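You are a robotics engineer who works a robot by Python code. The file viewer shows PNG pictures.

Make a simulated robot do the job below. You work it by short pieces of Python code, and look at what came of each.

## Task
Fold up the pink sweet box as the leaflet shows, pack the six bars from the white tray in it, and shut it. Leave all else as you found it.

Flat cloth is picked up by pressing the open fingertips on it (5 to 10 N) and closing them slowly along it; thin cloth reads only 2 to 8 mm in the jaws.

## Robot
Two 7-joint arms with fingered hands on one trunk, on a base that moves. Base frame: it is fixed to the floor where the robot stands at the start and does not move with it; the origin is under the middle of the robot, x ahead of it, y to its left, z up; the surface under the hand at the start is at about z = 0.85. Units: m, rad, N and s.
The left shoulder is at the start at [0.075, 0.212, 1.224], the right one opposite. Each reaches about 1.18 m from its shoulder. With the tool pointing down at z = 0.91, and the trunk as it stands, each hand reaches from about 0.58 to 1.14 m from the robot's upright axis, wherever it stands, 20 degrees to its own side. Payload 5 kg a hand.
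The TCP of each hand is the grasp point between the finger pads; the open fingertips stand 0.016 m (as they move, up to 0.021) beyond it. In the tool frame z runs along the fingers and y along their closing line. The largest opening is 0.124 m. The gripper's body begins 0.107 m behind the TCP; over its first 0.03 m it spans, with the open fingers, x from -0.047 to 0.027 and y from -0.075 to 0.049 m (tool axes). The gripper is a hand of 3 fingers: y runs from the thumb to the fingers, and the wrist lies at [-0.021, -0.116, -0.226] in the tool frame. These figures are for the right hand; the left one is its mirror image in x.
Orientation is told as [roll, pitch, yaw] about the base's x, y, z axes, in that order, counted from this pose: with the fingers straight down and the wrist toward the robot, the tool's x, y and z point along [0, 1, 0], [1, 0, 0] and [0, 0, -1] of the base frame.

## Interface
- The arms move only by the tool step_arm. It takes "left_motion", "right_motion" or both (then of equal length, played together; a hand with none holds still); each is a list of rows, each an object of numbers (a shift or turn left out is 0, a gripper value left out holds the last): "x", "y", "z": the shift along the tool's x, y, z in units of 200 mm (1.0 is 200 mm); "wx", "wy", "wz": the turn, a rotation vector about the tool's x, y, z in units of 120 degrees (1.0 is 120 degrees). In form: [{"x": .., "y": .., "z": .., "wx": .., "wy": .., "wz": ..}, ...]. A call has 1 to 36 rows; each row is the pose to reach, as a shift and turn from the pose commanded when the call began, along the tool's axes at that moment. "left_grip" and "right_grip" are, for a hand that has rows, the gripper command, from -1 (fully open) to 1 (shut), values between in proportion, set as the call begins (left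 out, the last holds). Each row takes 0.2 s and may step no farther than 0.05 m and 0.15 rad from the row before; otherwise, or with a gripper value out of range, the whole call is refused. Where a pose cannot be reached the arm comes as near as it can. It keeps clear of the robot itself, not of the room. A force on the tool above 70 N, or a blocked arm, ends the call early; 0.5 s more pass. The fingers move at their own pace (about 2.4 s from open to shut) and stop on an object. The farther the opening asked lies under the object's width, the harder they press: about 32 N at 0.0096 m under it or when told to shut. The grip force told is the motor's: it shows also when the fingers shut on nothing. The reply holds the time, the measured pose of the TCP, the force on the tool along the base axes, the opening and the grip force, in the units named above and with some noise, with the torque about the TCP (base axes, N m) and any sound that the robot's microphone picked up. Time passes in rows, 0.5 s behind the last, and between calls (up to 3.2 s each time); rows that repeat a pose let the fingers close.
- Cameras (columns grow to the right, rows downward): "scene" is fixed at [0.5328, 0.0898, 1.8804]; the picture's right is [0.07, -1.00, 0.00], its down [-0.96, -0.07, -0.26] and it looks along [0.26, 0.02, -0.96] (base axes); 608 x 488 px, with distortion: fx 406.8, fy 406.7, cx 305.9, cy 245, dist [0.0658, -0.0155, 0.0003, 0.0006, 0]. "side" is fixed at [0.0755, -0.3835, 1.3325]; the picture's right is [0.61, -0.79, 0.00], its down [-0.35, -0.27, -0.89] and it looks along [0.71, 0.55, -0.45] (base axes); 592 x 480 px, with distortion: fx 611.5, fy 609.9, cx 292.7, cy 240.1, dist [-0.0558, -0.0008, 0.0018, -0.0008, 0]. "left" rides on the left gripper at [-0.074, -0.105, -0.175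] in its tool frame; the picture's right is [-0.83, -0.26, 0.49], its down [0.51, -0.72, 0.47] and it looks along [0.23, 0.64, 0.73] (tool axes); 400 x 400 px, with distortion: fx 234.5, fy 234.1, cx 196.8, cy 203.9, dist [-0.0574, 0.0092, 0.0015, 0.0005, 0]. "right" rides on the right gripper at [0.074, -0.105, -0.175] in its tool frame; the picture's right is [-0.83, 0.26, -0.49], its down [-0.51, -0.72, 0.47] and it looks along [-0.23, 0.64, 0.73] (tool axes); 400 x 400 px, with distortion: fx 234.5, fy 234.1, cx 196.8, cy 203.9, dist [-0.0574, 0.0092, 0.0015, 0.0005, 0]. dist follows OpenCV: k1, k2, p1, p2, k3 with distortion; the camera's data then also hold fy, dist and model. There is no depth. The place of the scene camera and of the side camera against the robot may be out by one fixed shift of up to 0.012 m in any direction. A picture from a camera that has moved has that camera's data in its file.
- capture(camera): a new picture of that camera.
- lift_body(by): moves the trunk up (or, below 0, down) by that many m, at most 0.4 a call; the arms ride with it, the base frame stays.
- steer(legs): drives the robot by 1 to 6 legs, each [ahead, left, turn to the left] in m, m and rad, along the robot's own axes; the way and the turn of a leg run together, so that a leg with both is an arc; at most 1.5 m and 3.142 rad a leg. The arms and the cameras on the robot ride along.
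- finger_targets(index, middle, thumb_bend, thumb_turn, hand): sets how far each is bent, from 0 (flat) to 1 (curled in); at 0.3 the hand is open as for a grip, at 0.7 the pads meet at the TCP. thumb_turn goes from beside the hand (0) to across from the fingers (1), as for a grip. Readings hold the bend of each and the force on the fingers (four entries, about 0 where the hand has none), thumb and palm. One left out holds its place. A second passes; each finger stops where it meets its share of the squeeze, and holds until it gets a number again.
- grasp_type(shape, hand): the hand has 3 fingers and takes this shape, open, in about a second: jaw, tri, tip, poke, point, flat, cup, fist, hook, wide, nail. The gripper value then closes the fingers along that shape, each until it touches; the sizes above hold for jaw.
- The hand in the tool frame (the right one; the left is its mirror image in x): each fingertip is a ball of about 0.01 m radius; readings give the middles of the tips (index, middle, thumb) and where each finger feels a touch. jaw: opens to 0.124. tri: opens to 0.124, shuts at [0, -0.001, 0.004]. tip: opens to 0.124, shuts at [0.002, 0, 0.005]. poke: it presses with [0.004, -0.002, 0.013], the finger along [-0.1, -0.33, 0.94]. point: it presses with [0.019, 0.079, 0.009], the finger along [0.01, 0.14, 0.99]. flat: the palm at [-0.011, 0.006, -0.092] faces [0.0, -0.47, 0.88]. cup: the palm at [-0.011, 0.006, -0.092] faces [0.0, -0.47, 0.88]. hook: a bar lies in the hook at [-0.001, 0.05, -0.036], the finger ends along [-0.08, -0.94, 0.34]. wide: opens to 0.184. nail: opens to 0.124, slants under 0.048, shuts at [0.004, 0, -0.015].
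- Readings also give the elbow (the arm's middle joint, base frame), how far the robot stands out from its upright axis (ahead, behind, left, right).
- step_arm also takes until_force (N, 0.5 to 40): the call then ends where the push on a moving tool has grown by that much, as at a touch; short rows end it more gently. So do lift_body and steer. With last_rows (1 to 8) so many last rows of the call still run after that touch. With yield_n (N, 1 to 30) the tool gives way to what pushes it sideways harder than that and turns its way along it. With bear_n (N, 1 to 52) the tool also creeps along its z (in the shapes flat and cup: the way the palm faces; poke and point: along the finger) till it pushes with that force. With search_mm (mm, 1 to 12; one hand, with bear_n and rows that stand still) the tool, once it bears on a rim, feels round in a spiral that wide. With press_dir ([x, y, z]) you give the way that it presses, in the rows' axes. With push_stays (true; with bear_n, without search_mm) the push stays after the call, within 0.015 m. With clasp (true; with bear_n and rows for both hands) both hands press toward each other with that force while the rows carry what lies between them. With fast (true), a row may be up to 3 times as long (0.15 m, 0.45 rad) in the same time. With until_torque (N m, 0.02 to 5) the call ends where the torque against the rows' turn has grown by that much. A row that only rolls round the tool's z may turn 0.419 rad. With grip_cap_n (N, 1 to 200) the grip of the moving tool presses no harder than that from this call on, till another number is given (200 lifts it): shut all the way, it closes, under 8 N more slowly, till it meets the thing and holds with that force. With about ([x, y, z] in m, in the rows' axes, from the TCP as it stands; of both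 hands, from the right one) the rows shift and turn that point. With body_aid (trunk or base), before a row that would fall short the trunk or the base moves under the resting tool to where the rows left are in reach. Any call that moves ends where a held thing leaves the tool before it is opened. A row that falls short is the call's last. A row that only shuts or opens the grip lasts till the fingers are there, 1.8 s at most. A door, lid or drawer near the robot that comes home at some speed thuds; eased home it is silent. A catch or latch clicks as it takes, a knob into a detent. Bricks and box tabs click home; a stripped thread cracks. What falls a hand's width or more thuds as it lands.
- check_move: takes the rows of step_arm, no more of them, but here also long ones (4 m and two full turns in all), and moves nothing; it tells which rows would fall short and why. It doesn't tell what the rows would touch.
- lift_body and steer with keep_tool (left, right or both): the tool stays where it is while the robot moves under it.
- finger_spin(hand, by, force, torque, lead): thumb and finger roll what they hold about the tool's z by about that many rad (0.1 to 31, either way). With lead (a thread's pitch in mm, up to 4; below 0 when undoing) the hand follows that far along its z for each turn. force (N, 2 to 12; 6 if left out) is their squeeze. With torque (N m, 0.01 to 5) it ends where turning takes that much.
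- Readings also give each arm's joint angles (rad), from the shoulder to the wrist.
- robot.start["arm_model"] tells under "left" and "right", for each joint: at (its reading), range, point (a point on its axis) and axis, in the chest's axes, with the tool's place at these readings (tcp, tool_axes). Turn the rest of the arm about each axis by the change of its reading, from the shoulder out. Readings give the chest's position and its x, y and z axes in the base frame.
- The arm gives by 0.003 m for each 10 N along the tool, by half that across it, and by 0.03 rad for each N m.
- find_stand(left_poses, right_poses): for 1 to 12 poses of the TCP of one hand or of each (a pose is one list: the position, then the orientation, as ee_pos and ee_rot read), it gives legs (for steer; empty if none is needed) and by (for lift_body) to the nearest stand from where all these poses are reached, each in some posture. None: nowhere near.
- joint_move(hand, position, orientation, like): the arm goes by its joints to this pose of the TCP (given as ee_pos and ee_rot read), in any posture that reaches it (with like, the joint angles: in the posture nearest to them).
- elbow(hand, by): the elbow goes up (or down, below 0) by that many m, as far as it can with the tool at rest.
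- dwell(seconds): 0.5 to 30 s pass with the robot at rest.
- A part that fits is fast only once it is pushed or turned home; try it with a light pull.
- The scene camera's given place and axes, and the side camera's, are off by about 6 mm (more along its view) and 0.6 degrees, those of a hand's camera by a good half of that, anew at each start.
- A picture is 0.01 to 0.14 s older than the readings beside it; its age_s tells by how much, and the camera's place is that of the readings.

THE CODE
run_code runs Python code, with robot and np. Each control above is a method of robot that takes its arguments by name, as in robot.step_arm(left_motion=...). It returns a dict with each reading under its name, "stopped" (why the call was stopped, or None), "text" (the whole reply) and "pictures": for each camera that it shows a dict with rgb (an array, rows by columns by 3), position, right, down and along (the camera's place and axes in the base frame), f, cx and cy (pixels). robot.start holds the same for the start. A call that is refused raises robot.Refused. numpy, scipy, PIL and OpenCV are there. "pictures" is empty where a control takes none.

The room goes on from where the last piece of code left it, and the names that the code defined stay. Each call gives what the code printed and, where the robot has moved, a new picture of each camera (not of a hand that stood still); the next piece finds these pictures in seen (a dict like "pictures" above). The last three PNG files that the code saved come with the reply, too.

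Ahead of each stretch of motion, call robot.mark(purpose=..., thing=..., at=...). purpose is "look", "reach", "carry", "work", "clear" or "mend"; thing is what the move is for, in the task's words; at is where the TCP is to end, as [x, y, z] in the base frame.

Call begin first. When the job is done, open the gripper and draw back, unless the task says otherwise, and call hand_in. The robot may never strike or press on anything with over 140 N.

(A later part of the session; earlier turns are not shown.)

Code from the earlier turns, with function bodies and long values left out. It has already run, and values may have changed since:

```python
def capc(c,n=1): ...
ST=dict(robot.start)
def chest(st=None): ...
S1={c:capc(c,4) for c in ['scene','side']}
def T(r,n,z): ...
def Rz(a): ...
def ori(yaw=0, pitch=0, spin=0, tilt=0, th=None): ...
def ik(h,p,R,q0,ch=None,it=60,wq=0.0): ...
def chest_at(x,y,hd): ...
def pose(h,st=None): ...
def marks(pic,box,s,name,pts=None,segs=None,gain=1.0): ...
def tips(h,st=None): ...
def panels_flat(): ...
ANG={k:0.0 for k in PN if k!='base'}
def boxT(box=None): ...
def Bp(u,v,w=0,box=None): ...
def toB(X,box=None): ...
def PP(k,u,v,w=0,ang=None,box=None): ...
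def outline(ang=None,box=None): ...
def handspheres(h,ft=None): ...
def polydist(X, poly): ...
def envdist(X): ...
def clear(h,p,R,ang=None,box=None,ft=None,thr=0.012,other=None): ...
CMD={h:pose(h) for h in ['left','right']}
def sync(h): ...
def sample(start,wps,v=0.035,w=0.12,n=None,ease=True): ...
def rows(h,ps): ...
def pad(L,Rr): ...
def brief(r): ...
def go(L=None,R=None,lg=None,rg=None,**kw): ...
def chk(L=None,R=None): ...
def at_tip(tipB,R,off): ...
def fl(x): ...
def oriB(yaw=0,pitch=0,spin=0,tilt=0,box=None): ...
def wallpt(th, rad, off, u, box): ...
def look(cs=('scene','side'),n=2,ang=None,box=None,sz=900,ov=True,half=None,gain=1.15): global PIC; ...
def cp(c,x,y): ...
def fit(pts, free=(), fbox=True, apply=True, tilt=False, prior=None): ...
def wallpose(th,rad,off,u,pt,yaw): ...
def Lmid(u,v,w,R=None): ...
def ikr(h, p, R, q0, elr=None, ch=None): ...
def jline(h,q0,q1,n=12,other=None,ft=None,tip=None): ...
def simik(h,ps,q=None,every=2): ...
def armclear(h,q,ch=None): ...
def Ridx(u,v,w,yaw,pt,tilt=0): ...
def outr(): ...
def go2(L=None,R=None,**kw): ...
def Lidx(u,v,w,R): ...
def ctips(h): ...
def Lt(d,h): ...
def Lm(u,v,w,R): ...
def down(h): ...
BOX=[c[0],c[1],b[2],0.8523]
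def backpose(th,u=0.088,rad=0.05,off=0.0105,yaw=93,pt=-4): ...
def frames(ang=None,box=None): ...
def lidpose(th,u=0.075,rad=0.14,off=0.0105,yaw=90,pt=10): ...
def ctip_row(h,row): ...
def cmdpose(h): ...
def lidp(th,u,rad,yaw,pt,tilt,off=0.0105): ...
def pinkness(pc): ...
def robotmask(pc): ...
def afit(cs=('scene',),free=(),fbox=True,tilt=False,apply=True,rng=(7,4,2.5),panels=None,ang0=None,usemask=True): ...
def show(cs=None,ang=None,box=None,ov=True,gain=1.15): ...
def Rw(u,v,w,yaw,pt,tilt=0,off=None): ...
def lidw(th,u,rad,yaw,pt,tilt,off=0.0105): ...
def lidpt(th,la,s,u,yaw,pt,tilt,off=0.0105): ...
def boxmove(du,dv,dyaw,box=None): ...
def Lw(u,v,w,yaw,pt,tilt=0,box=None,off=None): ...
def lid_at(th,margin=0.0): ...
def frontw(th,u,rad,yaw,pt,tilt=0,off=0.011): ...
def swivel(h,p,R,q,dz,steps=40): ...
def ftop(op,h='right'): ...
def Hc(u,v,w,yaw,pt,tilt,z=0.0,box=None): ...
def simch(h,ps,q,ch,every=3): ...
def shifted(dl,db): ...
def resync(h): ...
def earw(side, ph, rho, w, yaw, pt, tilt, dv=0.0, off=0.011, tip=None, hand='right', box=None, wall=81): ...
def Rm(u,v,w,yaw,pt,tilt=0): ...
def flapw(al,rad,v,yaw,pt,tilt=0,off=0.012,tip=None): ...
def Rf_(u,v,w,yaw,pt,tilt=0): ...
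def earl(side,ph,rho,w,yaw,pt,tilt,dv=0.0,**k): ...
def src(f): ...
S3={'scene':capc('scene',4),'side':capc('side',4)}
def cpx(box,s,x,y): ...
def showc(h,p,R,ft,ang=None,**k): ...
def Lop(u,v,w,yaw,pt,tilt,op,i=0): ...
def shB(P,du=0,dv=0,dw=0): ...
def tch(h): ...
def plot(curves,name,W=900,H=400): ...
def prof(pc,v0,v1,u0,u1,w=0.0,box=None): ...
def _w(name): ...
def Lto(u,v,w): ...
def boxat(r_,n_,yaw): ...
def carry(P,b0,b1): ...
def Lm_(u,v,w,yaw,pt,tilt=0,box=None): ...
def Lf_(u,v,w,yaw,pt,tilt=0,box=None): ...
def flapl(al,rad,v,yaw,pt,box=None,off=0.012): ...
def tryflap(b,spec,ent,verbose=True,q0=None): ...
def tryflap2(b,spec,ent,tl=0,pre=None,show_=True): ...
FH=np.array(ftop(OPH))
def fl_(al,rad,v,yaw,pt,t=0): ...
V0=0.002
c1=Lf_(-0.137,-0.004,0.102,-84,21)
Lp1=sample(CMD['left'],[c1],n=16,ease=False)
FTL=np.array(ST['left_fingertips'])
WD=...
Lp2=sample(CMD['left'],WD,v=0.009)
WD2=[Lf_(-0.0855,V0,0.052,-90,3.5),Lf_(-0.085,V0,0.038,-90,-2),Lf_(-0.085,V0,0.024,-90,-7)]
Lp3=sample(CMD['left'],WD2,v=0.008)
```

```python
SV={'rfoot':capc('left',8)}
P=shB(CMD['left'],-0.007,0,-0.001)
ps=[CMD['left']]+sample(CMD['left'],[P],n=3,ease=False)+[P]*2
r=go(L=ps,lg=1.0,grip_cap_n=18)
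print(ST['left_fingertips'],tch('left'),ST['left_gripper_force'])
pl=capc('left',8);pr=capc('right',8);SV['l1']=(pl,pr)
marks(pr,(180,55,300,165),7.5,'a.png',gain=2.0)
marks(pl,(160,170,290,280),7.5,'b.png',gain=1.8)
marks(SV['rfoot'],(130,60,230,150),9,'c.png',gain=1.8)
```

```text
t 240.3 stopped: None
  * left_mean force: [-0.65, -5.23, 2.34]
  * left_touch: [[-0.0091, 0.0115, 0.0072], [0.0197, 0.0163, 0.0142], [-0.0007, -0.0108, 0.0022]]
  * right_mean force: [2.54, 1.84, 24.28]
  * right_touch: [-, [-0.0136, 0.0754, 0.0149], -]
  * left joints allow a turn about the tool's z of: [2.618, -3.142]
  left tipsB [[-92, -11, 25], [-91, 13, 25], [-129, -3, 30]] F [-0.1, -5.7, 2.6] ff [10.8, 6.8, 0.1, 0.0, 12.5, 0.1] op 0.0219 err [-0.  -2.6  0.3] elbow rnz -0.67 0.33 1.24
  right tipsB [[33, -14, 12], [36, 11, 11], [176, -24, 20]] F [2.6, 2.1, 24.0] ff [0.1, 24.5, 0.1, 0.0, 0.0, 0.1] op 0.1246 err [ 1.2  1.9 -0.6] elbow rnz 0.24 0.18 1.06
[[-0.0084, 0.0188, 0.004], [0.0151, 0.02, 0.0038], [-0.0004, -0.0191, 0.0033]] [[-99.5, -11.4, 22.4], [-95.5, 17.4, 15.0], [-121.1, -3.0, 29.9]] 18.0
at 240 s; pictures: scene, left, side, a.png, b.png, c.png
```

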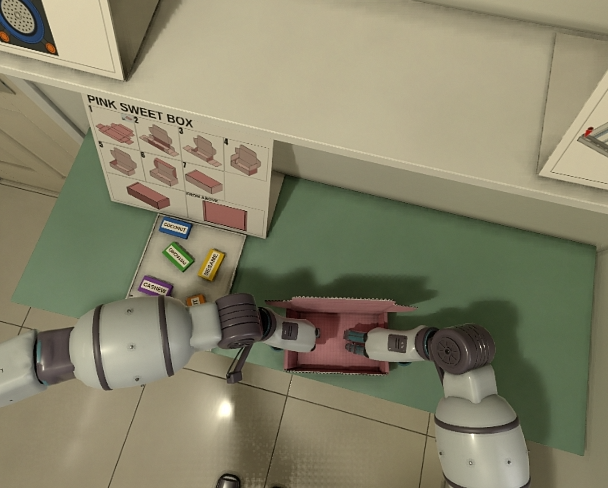

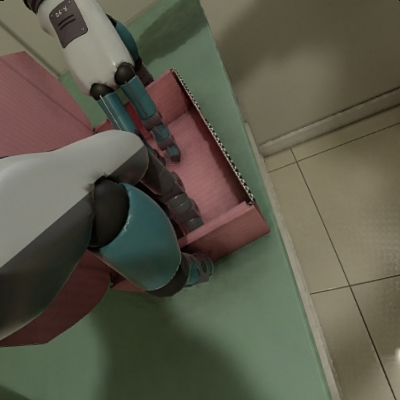

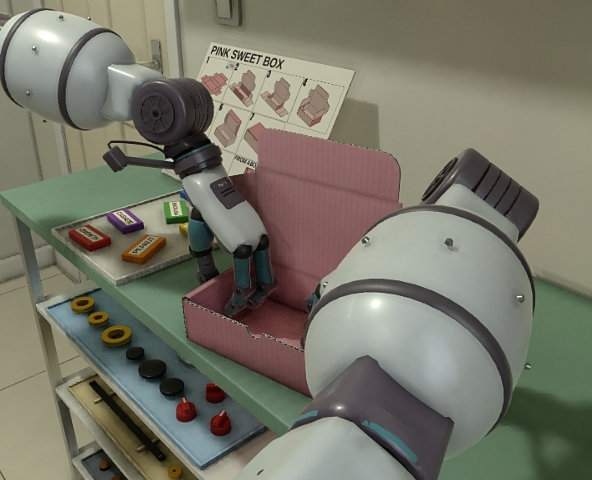

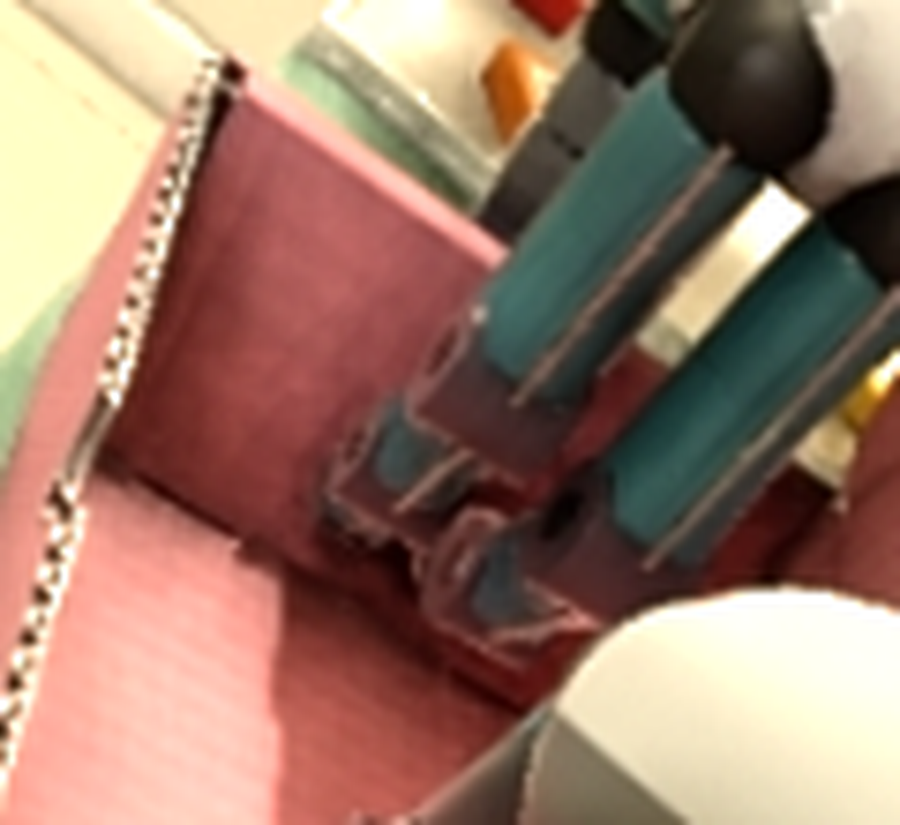

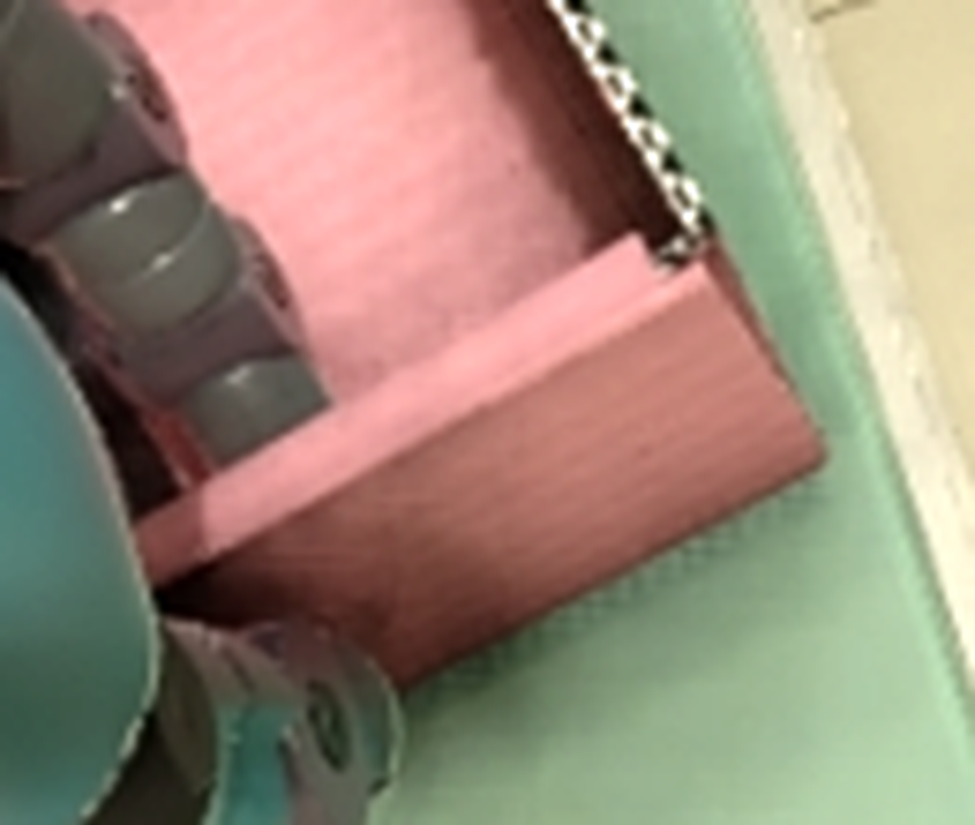

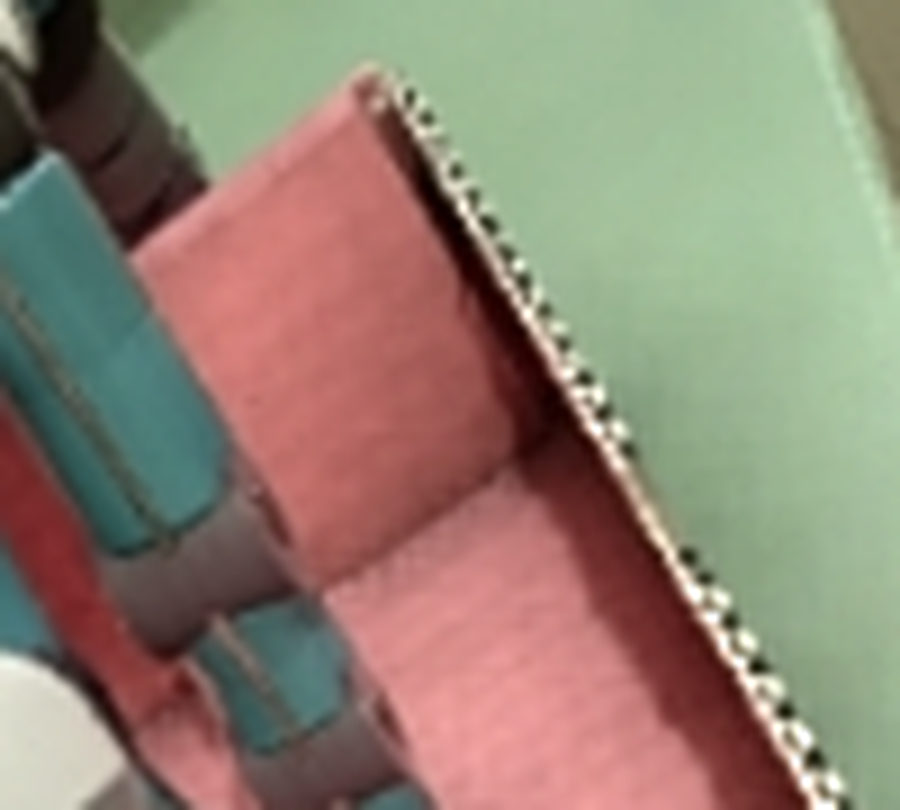

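```python
p0,R0_=CMD['left'];P=(shB(CMD['left'],0.001,0,0.004)[0],oriB(-90,-3))
ps=sample(CMD['left'],[P],n=3,ease=False)+[P]*2
r=go(L=ps,lg=1.0,grip_cap_n=200)
print(ST['left_fingertips'],tch('left'),ST['left_gripper_force'])
pl=capc('left',8);pr=capc('right',8);SV['l2']=(pl,pr)
marks(pr,(180,55,300,165),7.5,'a.png',gain=2.0)
marks(pl,(160,170,290,280),7.5,'b.png',gain=1.8)
```

```text
t 241.8 stopped: None
  * left_mean force: [-0.73, 3.03, 0.43]
  * left_touch: [[-0.0115, 0.0038, 0.0038], [0.0146, 0.0037, 0.003], [-0.0025, -0.0048, 0.0022]]
  * right_mean force: [1.47, 1.67, 24.54]
  * right_touch: [-, [-0.014, 0.0733, 0.0166], -]
  * left joints allow a turn about the tool's z of: [2.793, -3.142]
  left tipsB [[-102, -14, 30], [-102, 13, 30], [-126, -4, 31]] F [0.3, 2.4, 0.7] ff [15.8, 7.6, 0.0, 0.0, 26.2, 0.0] op 0.0105 err [-0.5  1.2 -2.2] elbow rnz -0.68 0.32 1.23
  right tipsB [[31, -14, 12], [35, 10, 12], [174, -24, 20]] F [0.7, 1.0, 25.0] ff [0.0, 25.1, 0.0, 0.0, 0.0, 0.0] op 0.1248 err [ 1.3  3.7 -0.4] elbow rnz 0.24 0.18 1.06
[[-0.011, 0.0109, 0.0019], [0.0154, 0.0107, 0.0023], [-0.0018, -0.0127, 0.0022]] [[-109.3, -14.0, 28.4], [-109.4, 12.1, 29.3], [-117.8, -5.0, 30.4]] 32.3
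at 242 s; pictures: scene, left, side, a.png, b.png
```

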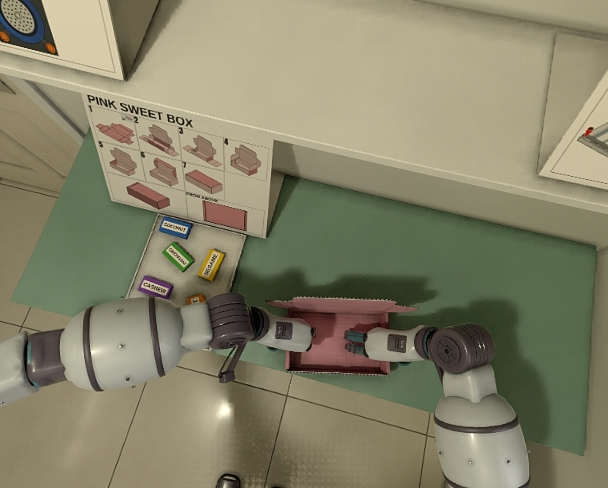

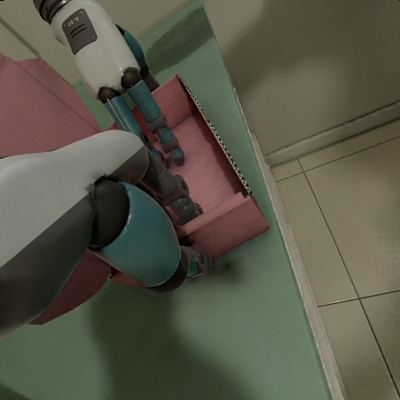

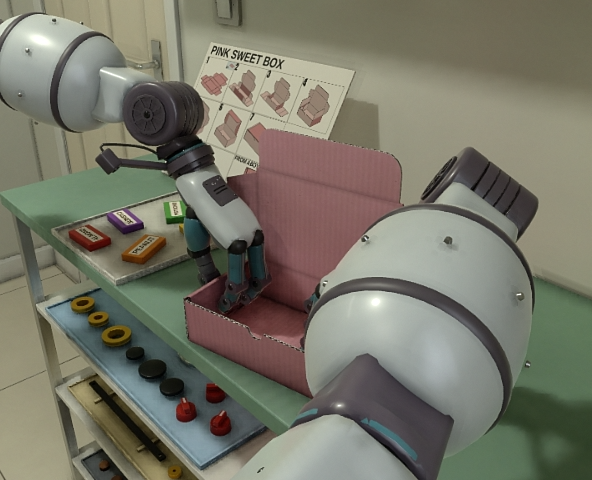

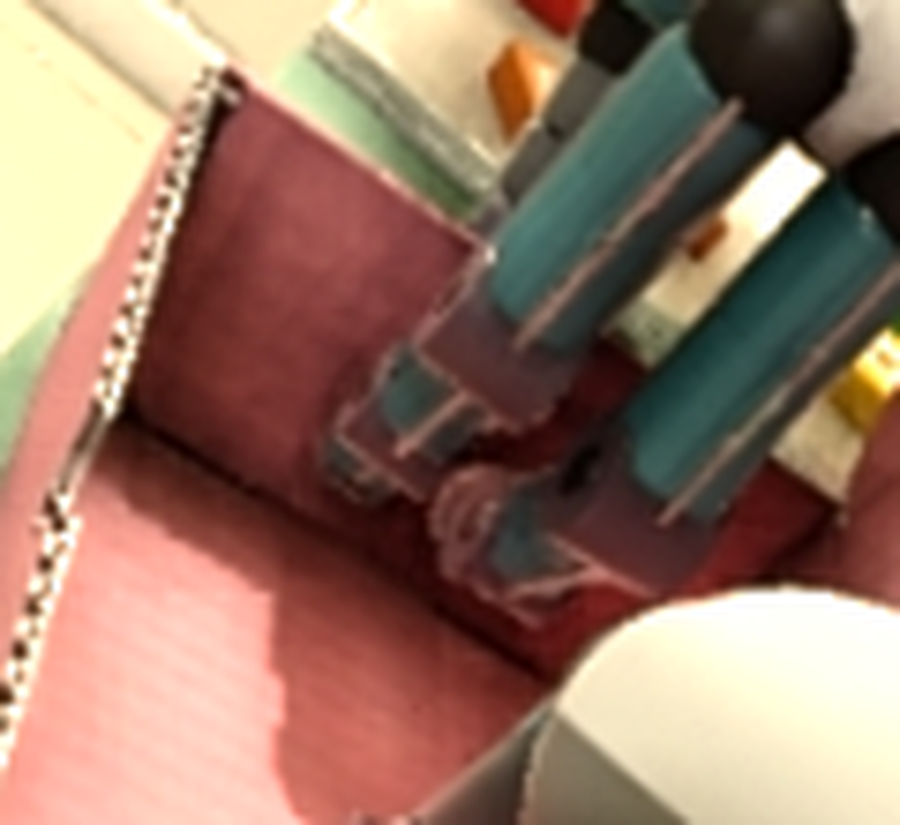

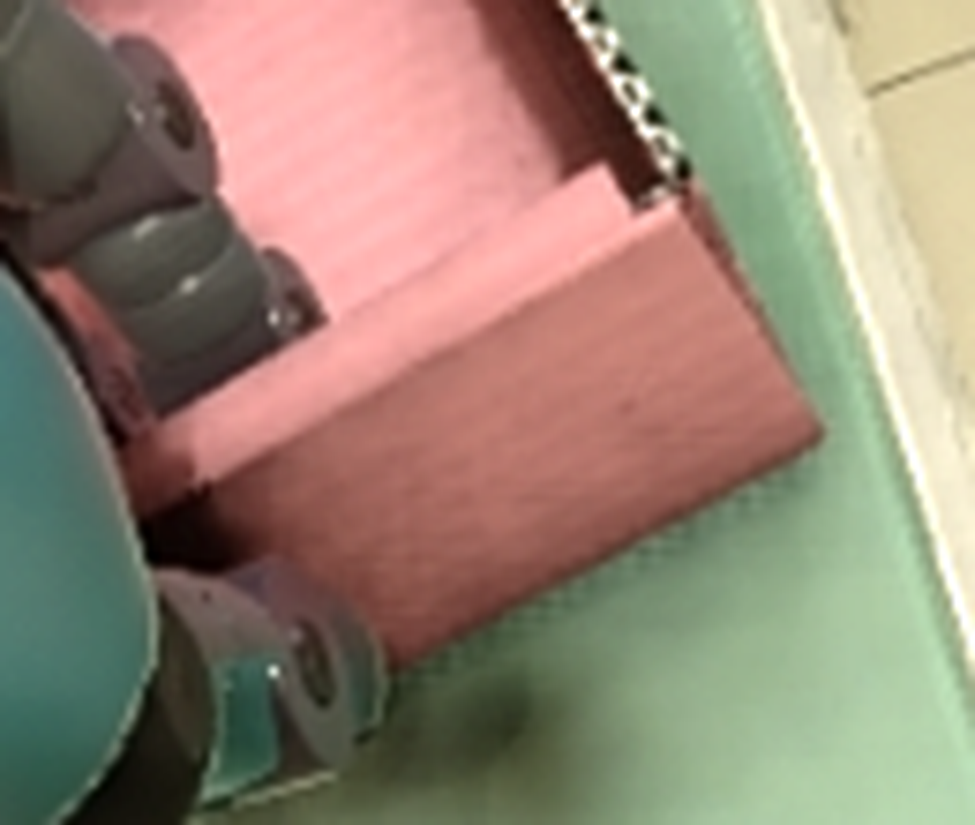

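```python
resync('right');ANG.update(sideL=90,spineL=68,innerL=112)
FR=np.array(ST['right_fingertips']);print(FR, np.round(toB(CMD['right'][0]+FR@CMD['right'][1].T)*1000))
oth=(pose('left')[0],pose('left')[1],ST['left_fingertips'])
def Ri(u,v,w,yaw,pt,tilt=0): return Rw(u,v,w,yaw,pt,tilt,off=FH[0])
for yaw,pt in[(15,8),(25,8),(25,14),(35,12)]:
    P=Ri(-0.110,-0.052,0.077,yaw,pt);showc('right',*P,FH,thr=0.01)
    ps=sample(CMD['right'],[shB(CMD['right'],0,-0.005,0.08),P]);q=simik('right',ps,every=50)
```

```text
[[ 0.0095  0.0711  0.0041]
 [-0.0145  0.0703  0.0047]
 [-0.0002 -0.0719  0.002 ]] [[ 36. -17.  -5.]
 [ 40.   7.  -6.]
 [178. -26.  11.]]
[[-110, -52, 77], [-86, -46, 77], [-64, -188, 58]] {'index-earFL': 8.2, 'index-sideL': 5.1, 'index-spineL': 1.1, 'index-innerL': 1.1, 'index-HAND': 8.5, 'middle-HAND': -4.6}
0 [ 0.89  0.64 -0.61  1.44  1.37 -1.55 -1.22] 0.0 el 0.24 0.19 1.07 {}
13 [ 0.39  0.55 -0.48  2.25  0.41 -1.3   0.3 ] 0.0 el 0.20 0.02 0.95 {}
[[-110, -52, 77], [-87, -41, 77], [-42, -178, 58]] {'index-earFL': 8.2, 'index-sideL': 5.1, 'index-spineL': 1.1, 'index-innerL': 1.1, 'index-HAND': 8.9, 'middle-HAND': -8.7}
0 [ 0.89  0.64 -0.61  1.44  1.36 -1.55 -1.22] 0.0 el 0.24 0.19 1.07 {}
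12 [ 0.42  0.6  -0.46  2.2   0.62 -1.23  0.12] 0.0 el 0.23 0.03 0.97 {}
[[-110, -52, 77], [-87, -41, 77], [-43, -175, 43]] {'index-earFL': 8.2, 'index-sideL': 5.1, 'index-spineL': 1.1, 'index-innerL': 1.1, 'middle-HAND': -8.2}
0 [ 0.89  0.64 -0.61  1.44  1.37 -1.55 -1.22] 0.0 el 0.24 0.19 1.07 {}
12 [ 0.32  0.58 -0.39  2.21  0.6  -1.1   0.05] 0.0 el 0.22 -0.01 0.95 {}
[[-110, -52, 77], [-90, -38, 77], [-22, -162, 48]] {'index-earFL': 8.2, 'index-sideL': 5.1, 'index-spineL': 1.1, 'index-innerL': 1.1, 'middle-HAND': -11.1}
0 [ 0.89  0.64 -0.61  1.44  1.36 -1.55 -1.22] 0.0 el 0.24 0.19 1.07 {}
11 [ 0.4   0.64 -0.41  2.14  0.83 -1.1  -0.14] 0.0 el 0.24 0.02 0.98 {}
at 242 s; pictures: scene, side
```

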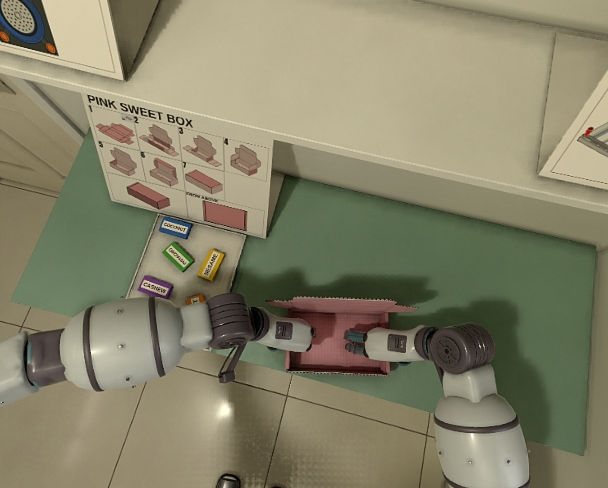

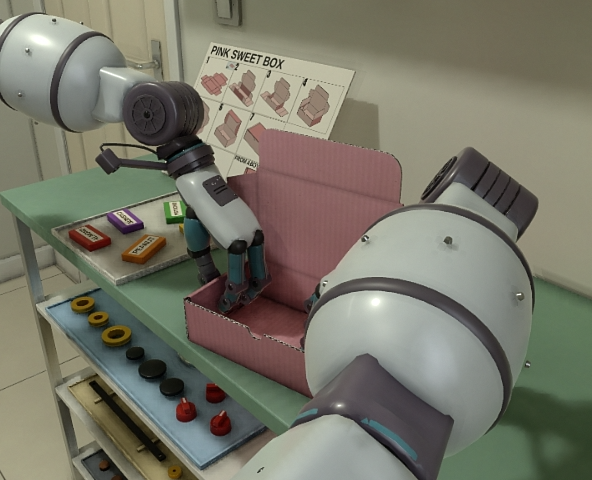

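```python
PT=Ri(-0.1105,-0.053,0.081,12,8)
WR=[shB(CMD['right'],0,-0.002,0.04)+(0.03,),(shB(CMD['right'],-0.012,-0.015,0.092)[0],oriB(74,-4)),Ri(-0.04,-0.06,0.105,40,3),Ri(-0.098,-0.06,0.097,18,7),PT+(0.02,)]
psR=sample(CMD['right'],WR,v=0.04,w=0.135)
bad=False
for i,a in enumerate(psR):
    c=clear('right',*a,ft=FH,thr=0.01,other=oth);print(i,np.round(toB(a[0]+FH@a[1].T)*1000).astype(int).tolist(),c)
    if i>1 and any(v<(-7 if 'HAND' in k else 3) for k,v in c.items()): bad=True
q=simik('right',psR,every=4)
if not bad:
    robot.mark(purpose="reach",thing="top of the left inner wall",at=fl(PT[0]))
    r=go(R=psR)
    pl=capc('left',8);pr=capc('right',8)
    tR=tips('right');P_=np.array([tR[0],tR[0]-[0,0,0.014]])
    marks(pr,(170,130,270,230),9,'a.png',gain=2.0,segs=outline())
    marks(pl,(160,170,290,280),7.5,'b.png',gain=1.8)
    print(tch('left'))
```

```text
0 [[35, -17, 8], [38, 8, 8], [178, -27, 24]] {'index-table': 0.4, 'middle-table': 0.5, 'index-base': -1.9, 'middle-base': -1.8}
1 [[35, -18, 40], [38, 7, 40], [177, -30, 55]] {}
2 [[26, -20, 85], [32, 5, 85], [167, -47, 97]] {}
3 [[15, -24, 93], [24, -1, 93], [152, -69, 101]] {}
4 [[2, -34, 97], [15, -12, 97], [133, -96, 101]] {}
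5 [[-12, -46, 100], [3, -26, 101], [109, -124, 101]] {}
6 [[-27, -56, 103], [-10, -38, 103], [83, -149, 100]] {}
7 [[-43, -60, 105], [-23, -45, 105], [54, -167, 98]] {'middle-HAND': 7.9}
8 [[-64, -62, 104], [-43, -49, 104], [18, -180, 94]] {'index-HAND': 9.7, 'middle-HAND': -0.4}
9 [[-87, -62, 101], [-64, -52, 101], [-21, -190, 87]] {'middle-HAND': -1.2}
10 [[-101, -59, 95], [-77, -52, 95], [-51, -193, 78]] {'middle-HAND': 0.3}
11 [[-108, -55, 86], [-84, -50, 86], [-66, -192, 68]] {'index-HAND': 9.6, 'middle-HAND': -2.0}
12 [[-111, -53, 81], [-86, -48, 81], [-72, -191, 62]] {'index-sideL': 8.6, 'index-spineL': 5.1, 'index-innerL': 5.1, 'index-HAND': 7.9, 'middle-HAND': -3.2}
0 [ 0.89  0.64 -0.61  1.43  1.36 -1.54 -1.23] 0.0 el 0.24 0.19 1.07 {}
4 [ 0.75  0.74 -0.47  1.79  1.33 -1.42 -0.71] 0.0 el 0.28 0.13 1.06 {}
8 [ 0.5   0.73 -0.42  2.18  0.86 -1.26  0.01] 0.0 el 0.28 0.05 1.01 {}
12 [ 0.39  0.54 -0.5   2.27  0.35 -1.33  0.37] 0.0002 el 0.20 0.02 0.95 {}
t 245.0 stopped: None
  * left_touch: [[-0.0109, 0.0041, 0.0037], [0.0153, 0.0039, 0.0025], [-0.0018, -0.0055, 0.0016]]
  * right joints allow a turn about the tool's z of: [1.92, -4.189]
  left tipsB [[-101, -13, 30], [-100, 14, 31], [-124, -3, 32]] F [-0.6, 0.5, 0.5] ff [17.1, 10.3, 0.0, 0.0, 27.2, 0.0] op 0.0097 err [ 1.2 -0.8 -1. ] elbow rnz -0.68 0.33 1.23
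  right tipsB [[-109, -53, 80], [-83, -48, 79], [-70, -190, 62]] F [0.6, -0.6, 0.0] ff [0.0, 0.0, 0.0, 0.0, 0.0, 0.1] op 0.1249 err [ 0.7 -2.  -0.6] elbow rnz 0.19 0.02 0.95
[[-106.9, -11.8, 29.7], [-107.0, 14.4, 31.0], [-116.4, -2.8, 32.3]]
at 245 s; pictures: scene, right, side, a.png, b.png
```

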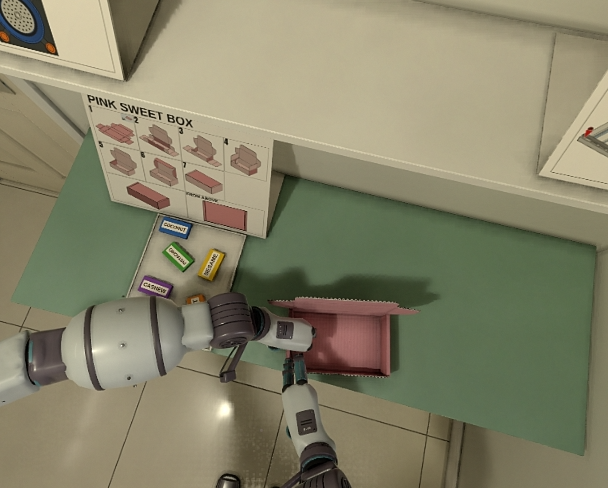

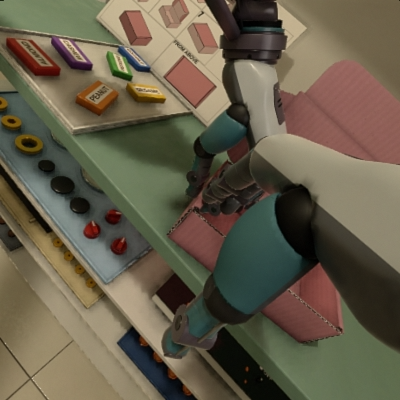

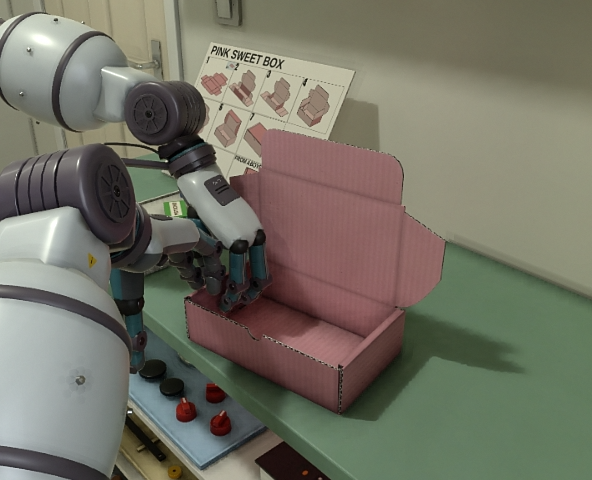

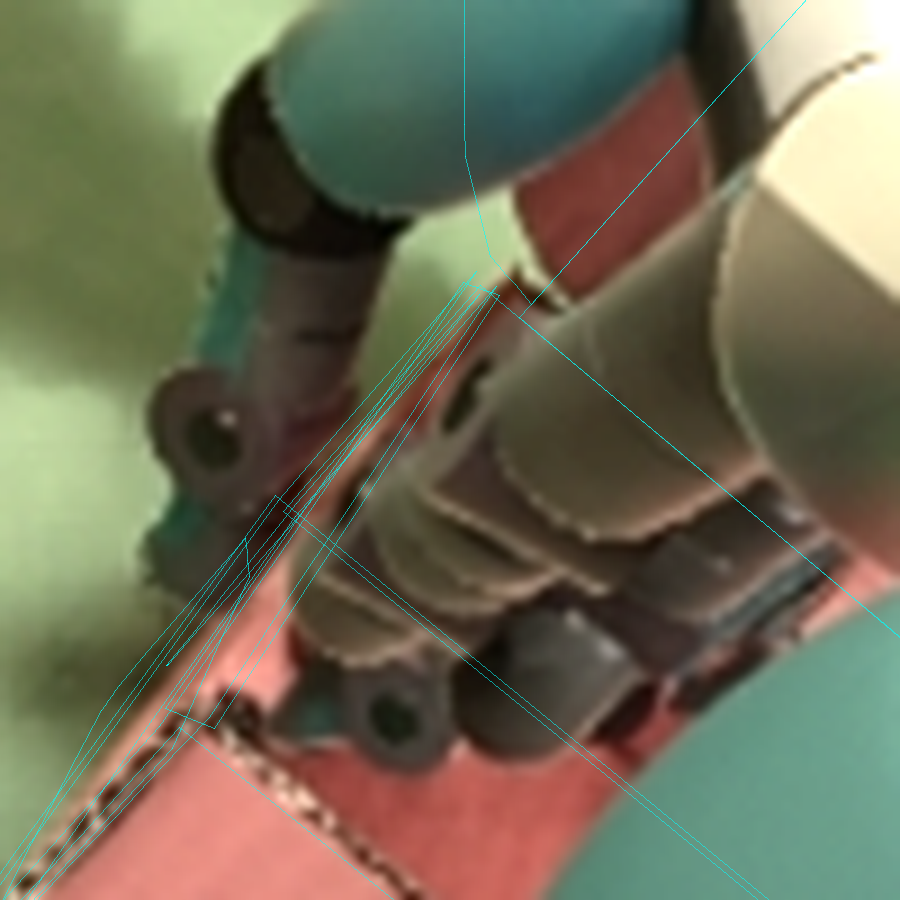

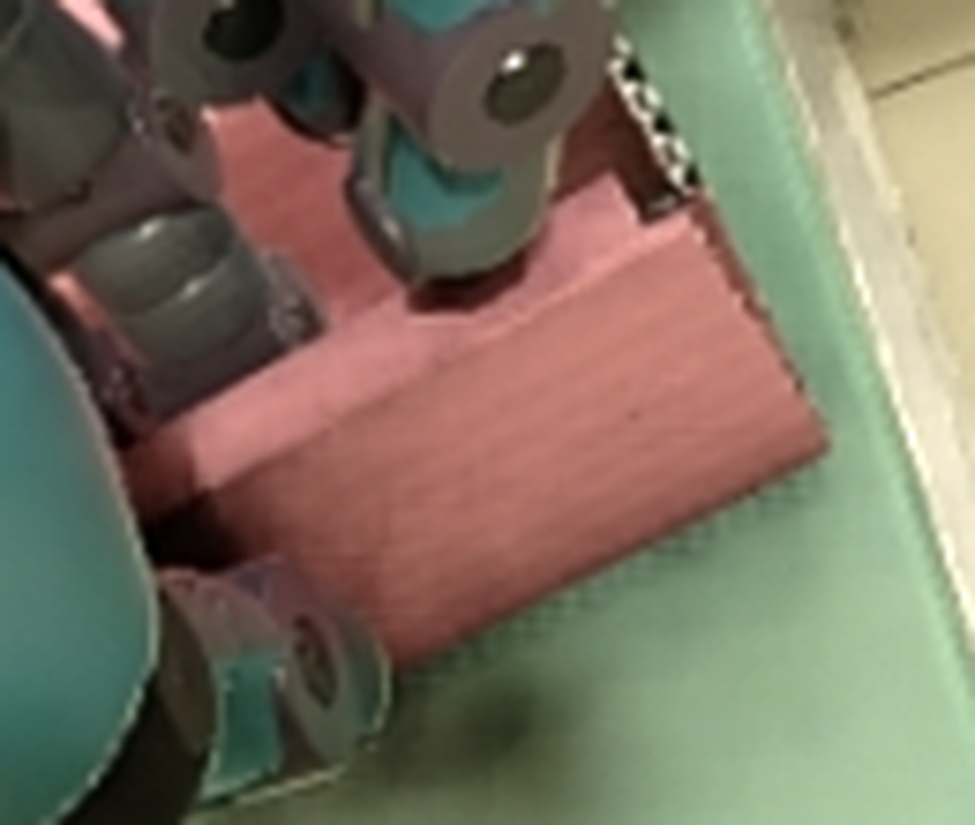

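```python
robot.mark(purpose="work",thing="top of the left inner wall",at=fl(shB(CMD['right'],0,0,-0.007)[0]))
P=shB(CMD['right'],-0.0005,0,-0.022)
r=go(R=sample(CMD['right'],[P],n=5,ease=False))
print(tch('right'),tch('left'))
pl=capc('left',6);SV['l3']=pl;marks(pl,(160,170,290,280),7.5,'a.png',gain=1.8)
r=go(L=[CMD['left']]*4,grip_cap_n=5)
print(tch('right'),tch('left'),ST['left_gripper_force'])
pl=capc('left',6);SV['l4']=pl;marks(pl,(160,170,290,280),7.5,'b.png',gain=1.8)
```

```text
t 246.6 stopped: None
  * left_touch: [[-0.0116, 0.004, 0.0044], [0.0142, 0.0046, 0.0027], [-0.0017, -0.0056, 0.0026]]
  * right_touch: [[0.0068, 0.0735, 0.0078], -, -]
  * right joints allow a turn about the tool's z of: [2.094, -4.189]
  left tipsB [[-100, -13, 27], [-99, 13, 29], [-124, -3, 30]] F [3.4, 0.6, 0.2] ff [16.8, 10.3, 0.1, 0.0, 27.0, 0.0] op 0.009 err [ 1.3 -0.9 -2.2] elbow rnz -0.68 0.32 1.23
  right tipsB [[-111, -51, 72], [-86, -48, 67], [-73, -190, 45]] F [-3.8, 0.3, 16.5] ff [15.9, 0.0, 0.0, 0.1, 0.0, 0.1] op 0.1259 err [0.6 0.4 7.2] elbow rnz 0.20 0.00 0.95
[[-109.5, -50.1, 65.5], None, None] [[-106.9, -12.4, 27.8], [-106.3, 13.3, 29.5], [-116.4, -2.6, 30.1]]
t 248.6 stopped: None
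  * left_mean force: [0.67, -0.58, -0.23]
  * left_touch: [[-0.0076, 0.0042, 0.0044], [0.0156, 0.0051, 0.0035], [-0.0014, -0.0047, 0.0016]]
  * right_mean force: [-2.05, -0.02, 16.94]
  * right_touch: [[0.0088, 0.0716, 0.01], -, -]
  * left joints allow a turn about the tool's z of: [2.793, -3.142]
  * heard: click, click
  left tipsB [[-98, -9, 28], [-97, 15, 29], [-125, -1, 31]] F [0.4, -0.4, 0.6] ff [1.6, 1.7, 0.0, 0.0, 2.3, 0.0] op 0.0104 err [ 0.6 -0.9 -1.3] elbow rnz -0.68 0.32 1.24
  right tipsB [[-111, -51, 71], [-87, -47, 69], [-73, -189, 46]] F [-0.5, 0.3, 16.8] ff [16.6, 0.1, 0.0, 0.1, 0.0, 0.0] op 0.1248 err [1.6 0.6 8.3] elbow rnz 0.19 0.00 0.94
[[-111.4, -51.0, 64.4], None, None] [[-106.8, -9.2, 28.7], [-105.8, 14.0, 29.5], [-115.5, -3.0, 32.0]] 5.3
at 249 s; pictures: scene, right, side, a.png, b.png
```

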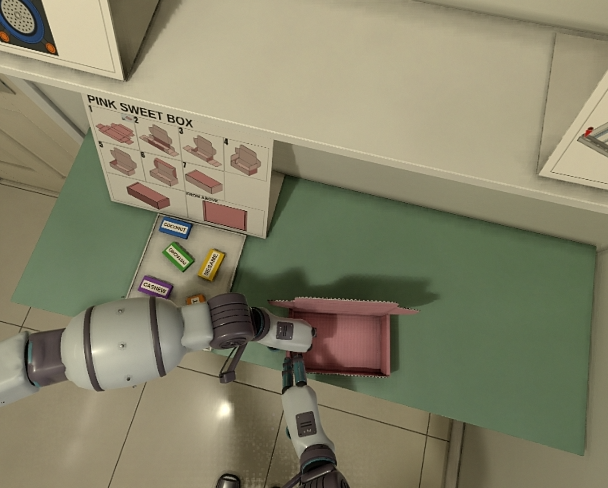

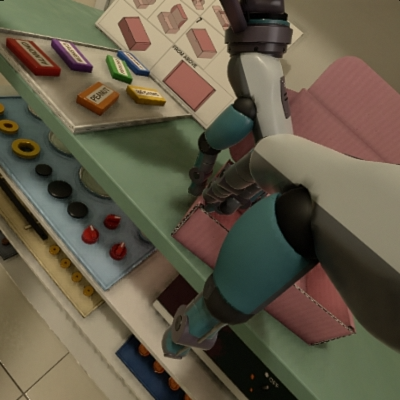

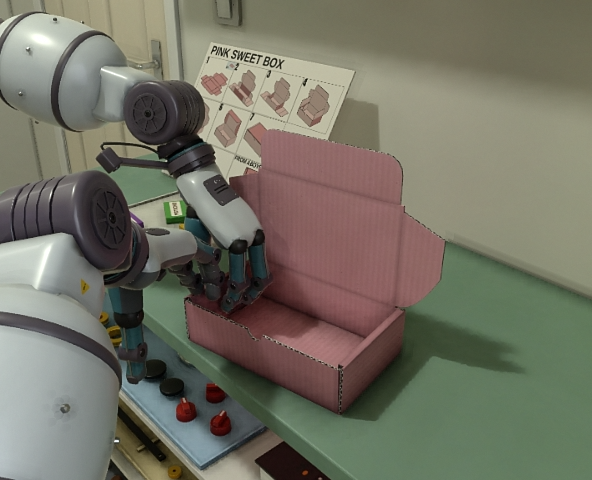

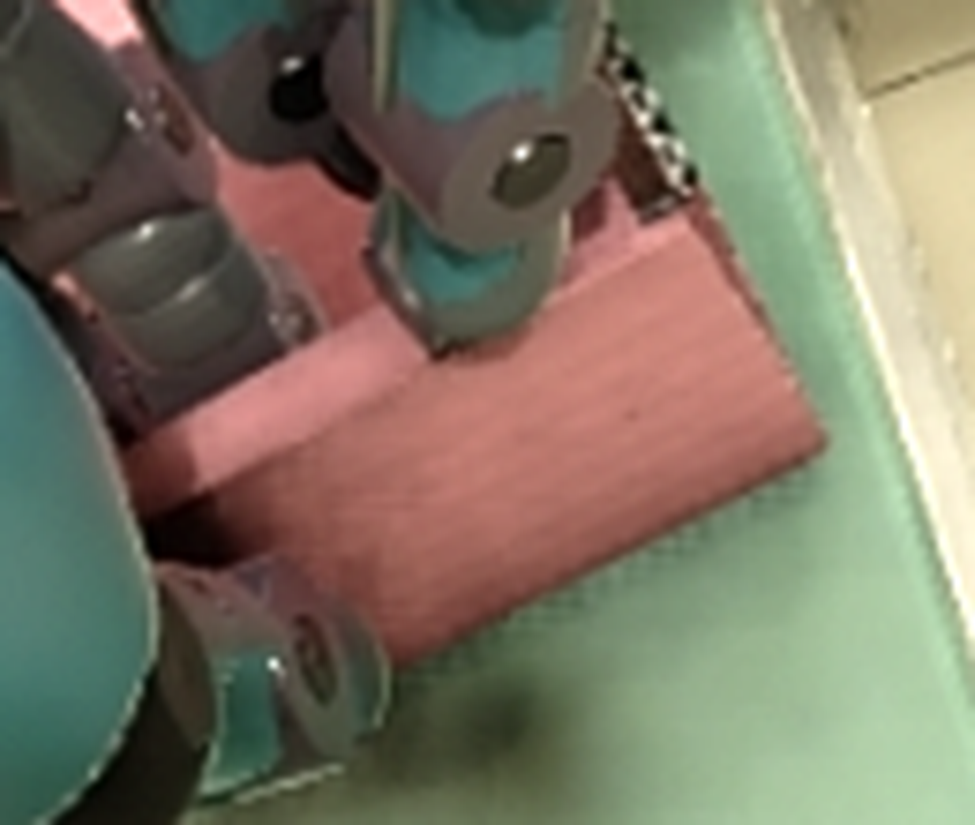

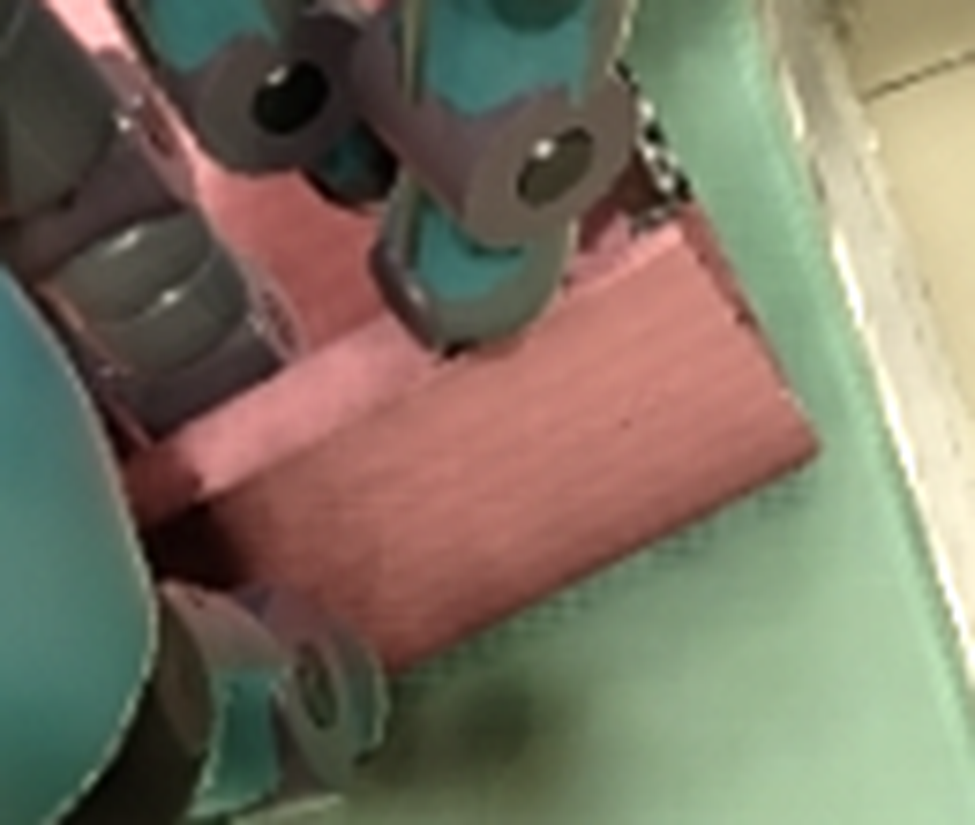

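```python
print(r['text'][-300:])
ANG.update(sideL=90,spineL=88,innerL=92,sideR=90,spineR=90,innerR=90)
look(('scene','side'),n=8);afit(('scene','side'),free=('back','front','lid','dustR'),rng=(5,3,2),panels=['tuck','dustR','dustL','front','sideR','lid','base'])
psc=PIC['scene'];psd=PIC['side']
plot([[prof(psc,a,b,0.09,0.14) for a,b in[(-0.048,-0.03),(-0.015,0.015),(0.03,0.048)]]],'a.png')
marks(psc,(340,300,410,385),11,'b.png',gain=1.7)
marks(psd,(310,290,430,425),7,'c.png',gain=1.7)
print(toB(psc['position']),toB(psd['position']))
```

```text
f: [2.793, -3.142]
trunk travel left (down, up): [-0.539, 0.024]
robot x, y, heading: [-0.0675, 0.2583, -0.161]
stands out: [0.714, 0.26, 0.52, 0.53]
chest position: [-0.0617, 0.2579, 1.3599]
chest axes: [[0.9639, -0.1569, -0.215], [0.1607, 0.987, 0.0], [0.2122, -0.0346, 0.9766]]
heard: click, click
scene crop (243, 274, 440, 396) scale 4.6
side crop (160, 105, 464, 434) scale 2.7
box r -0.0950 n 0.5700 yaw 10.6 [0.8523] {'back': 91.1, 'front': 90.6, 'lid': -2.0, 'dustR': 2.3} n 109 med res 0.19 {'sc.dustR': 13, 'sc.front': 21}
[-0.0824 -0.0408  1.0246] [ 0.3757 -0.5097  0.4743]
at 249 s; pictures: a.png, b.png, c.png
```

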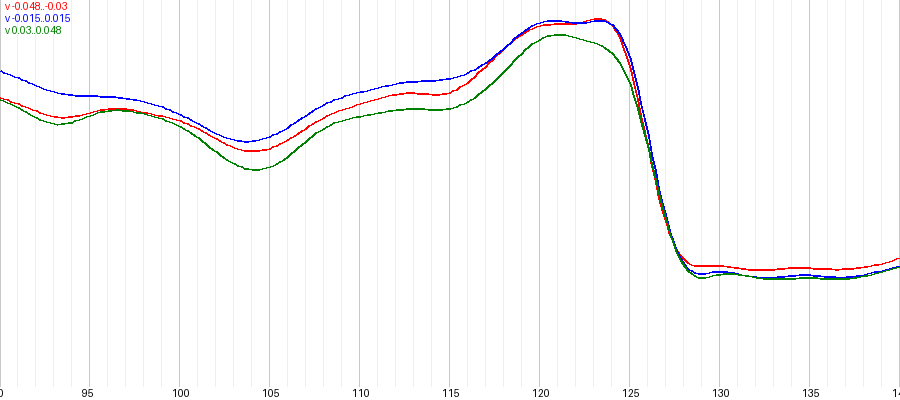

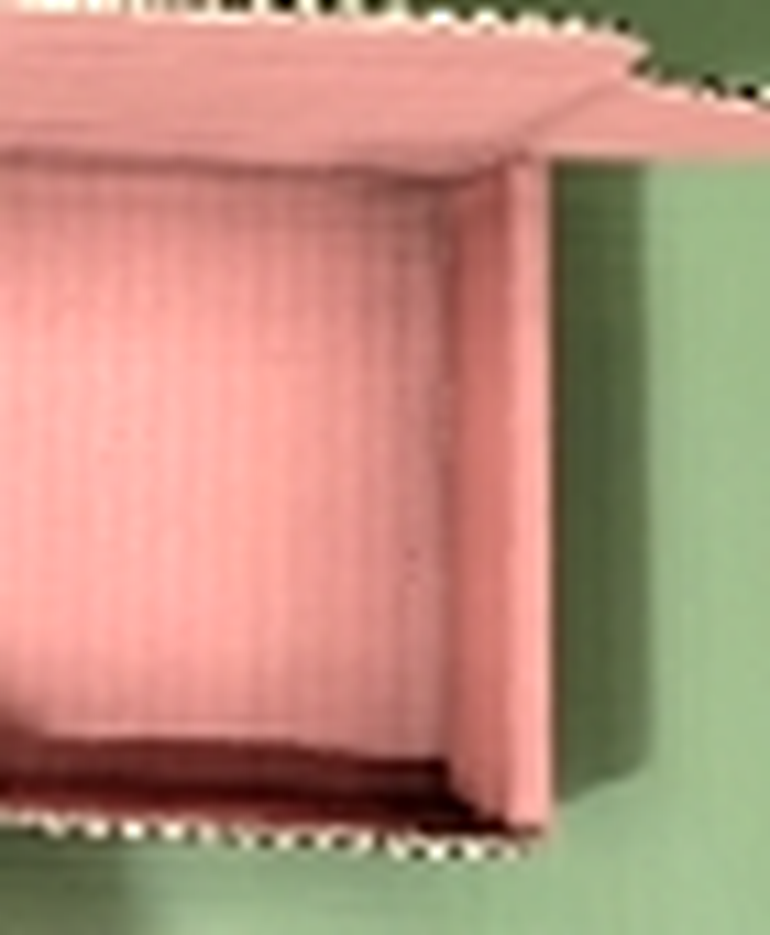

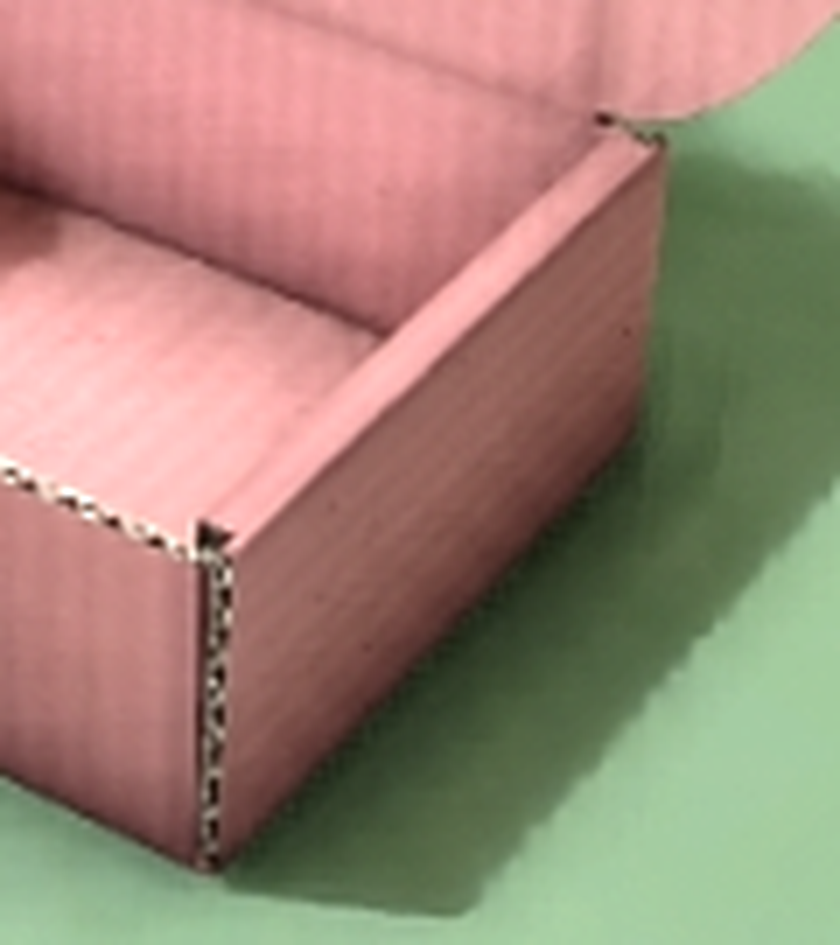

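```python
marks(S3['scene'],(110,205,255,355),6.5,'a.png',gain=1.1)
marks(S3['side'],(40,175,250,295),4.6,'b.png',gain=1.1)
marks(S1['side'],(40,175,250,295),4.6,'c.png',gain=1.1)
```

```text
at 249 s; pictures: a.png, b.png, c.png
```

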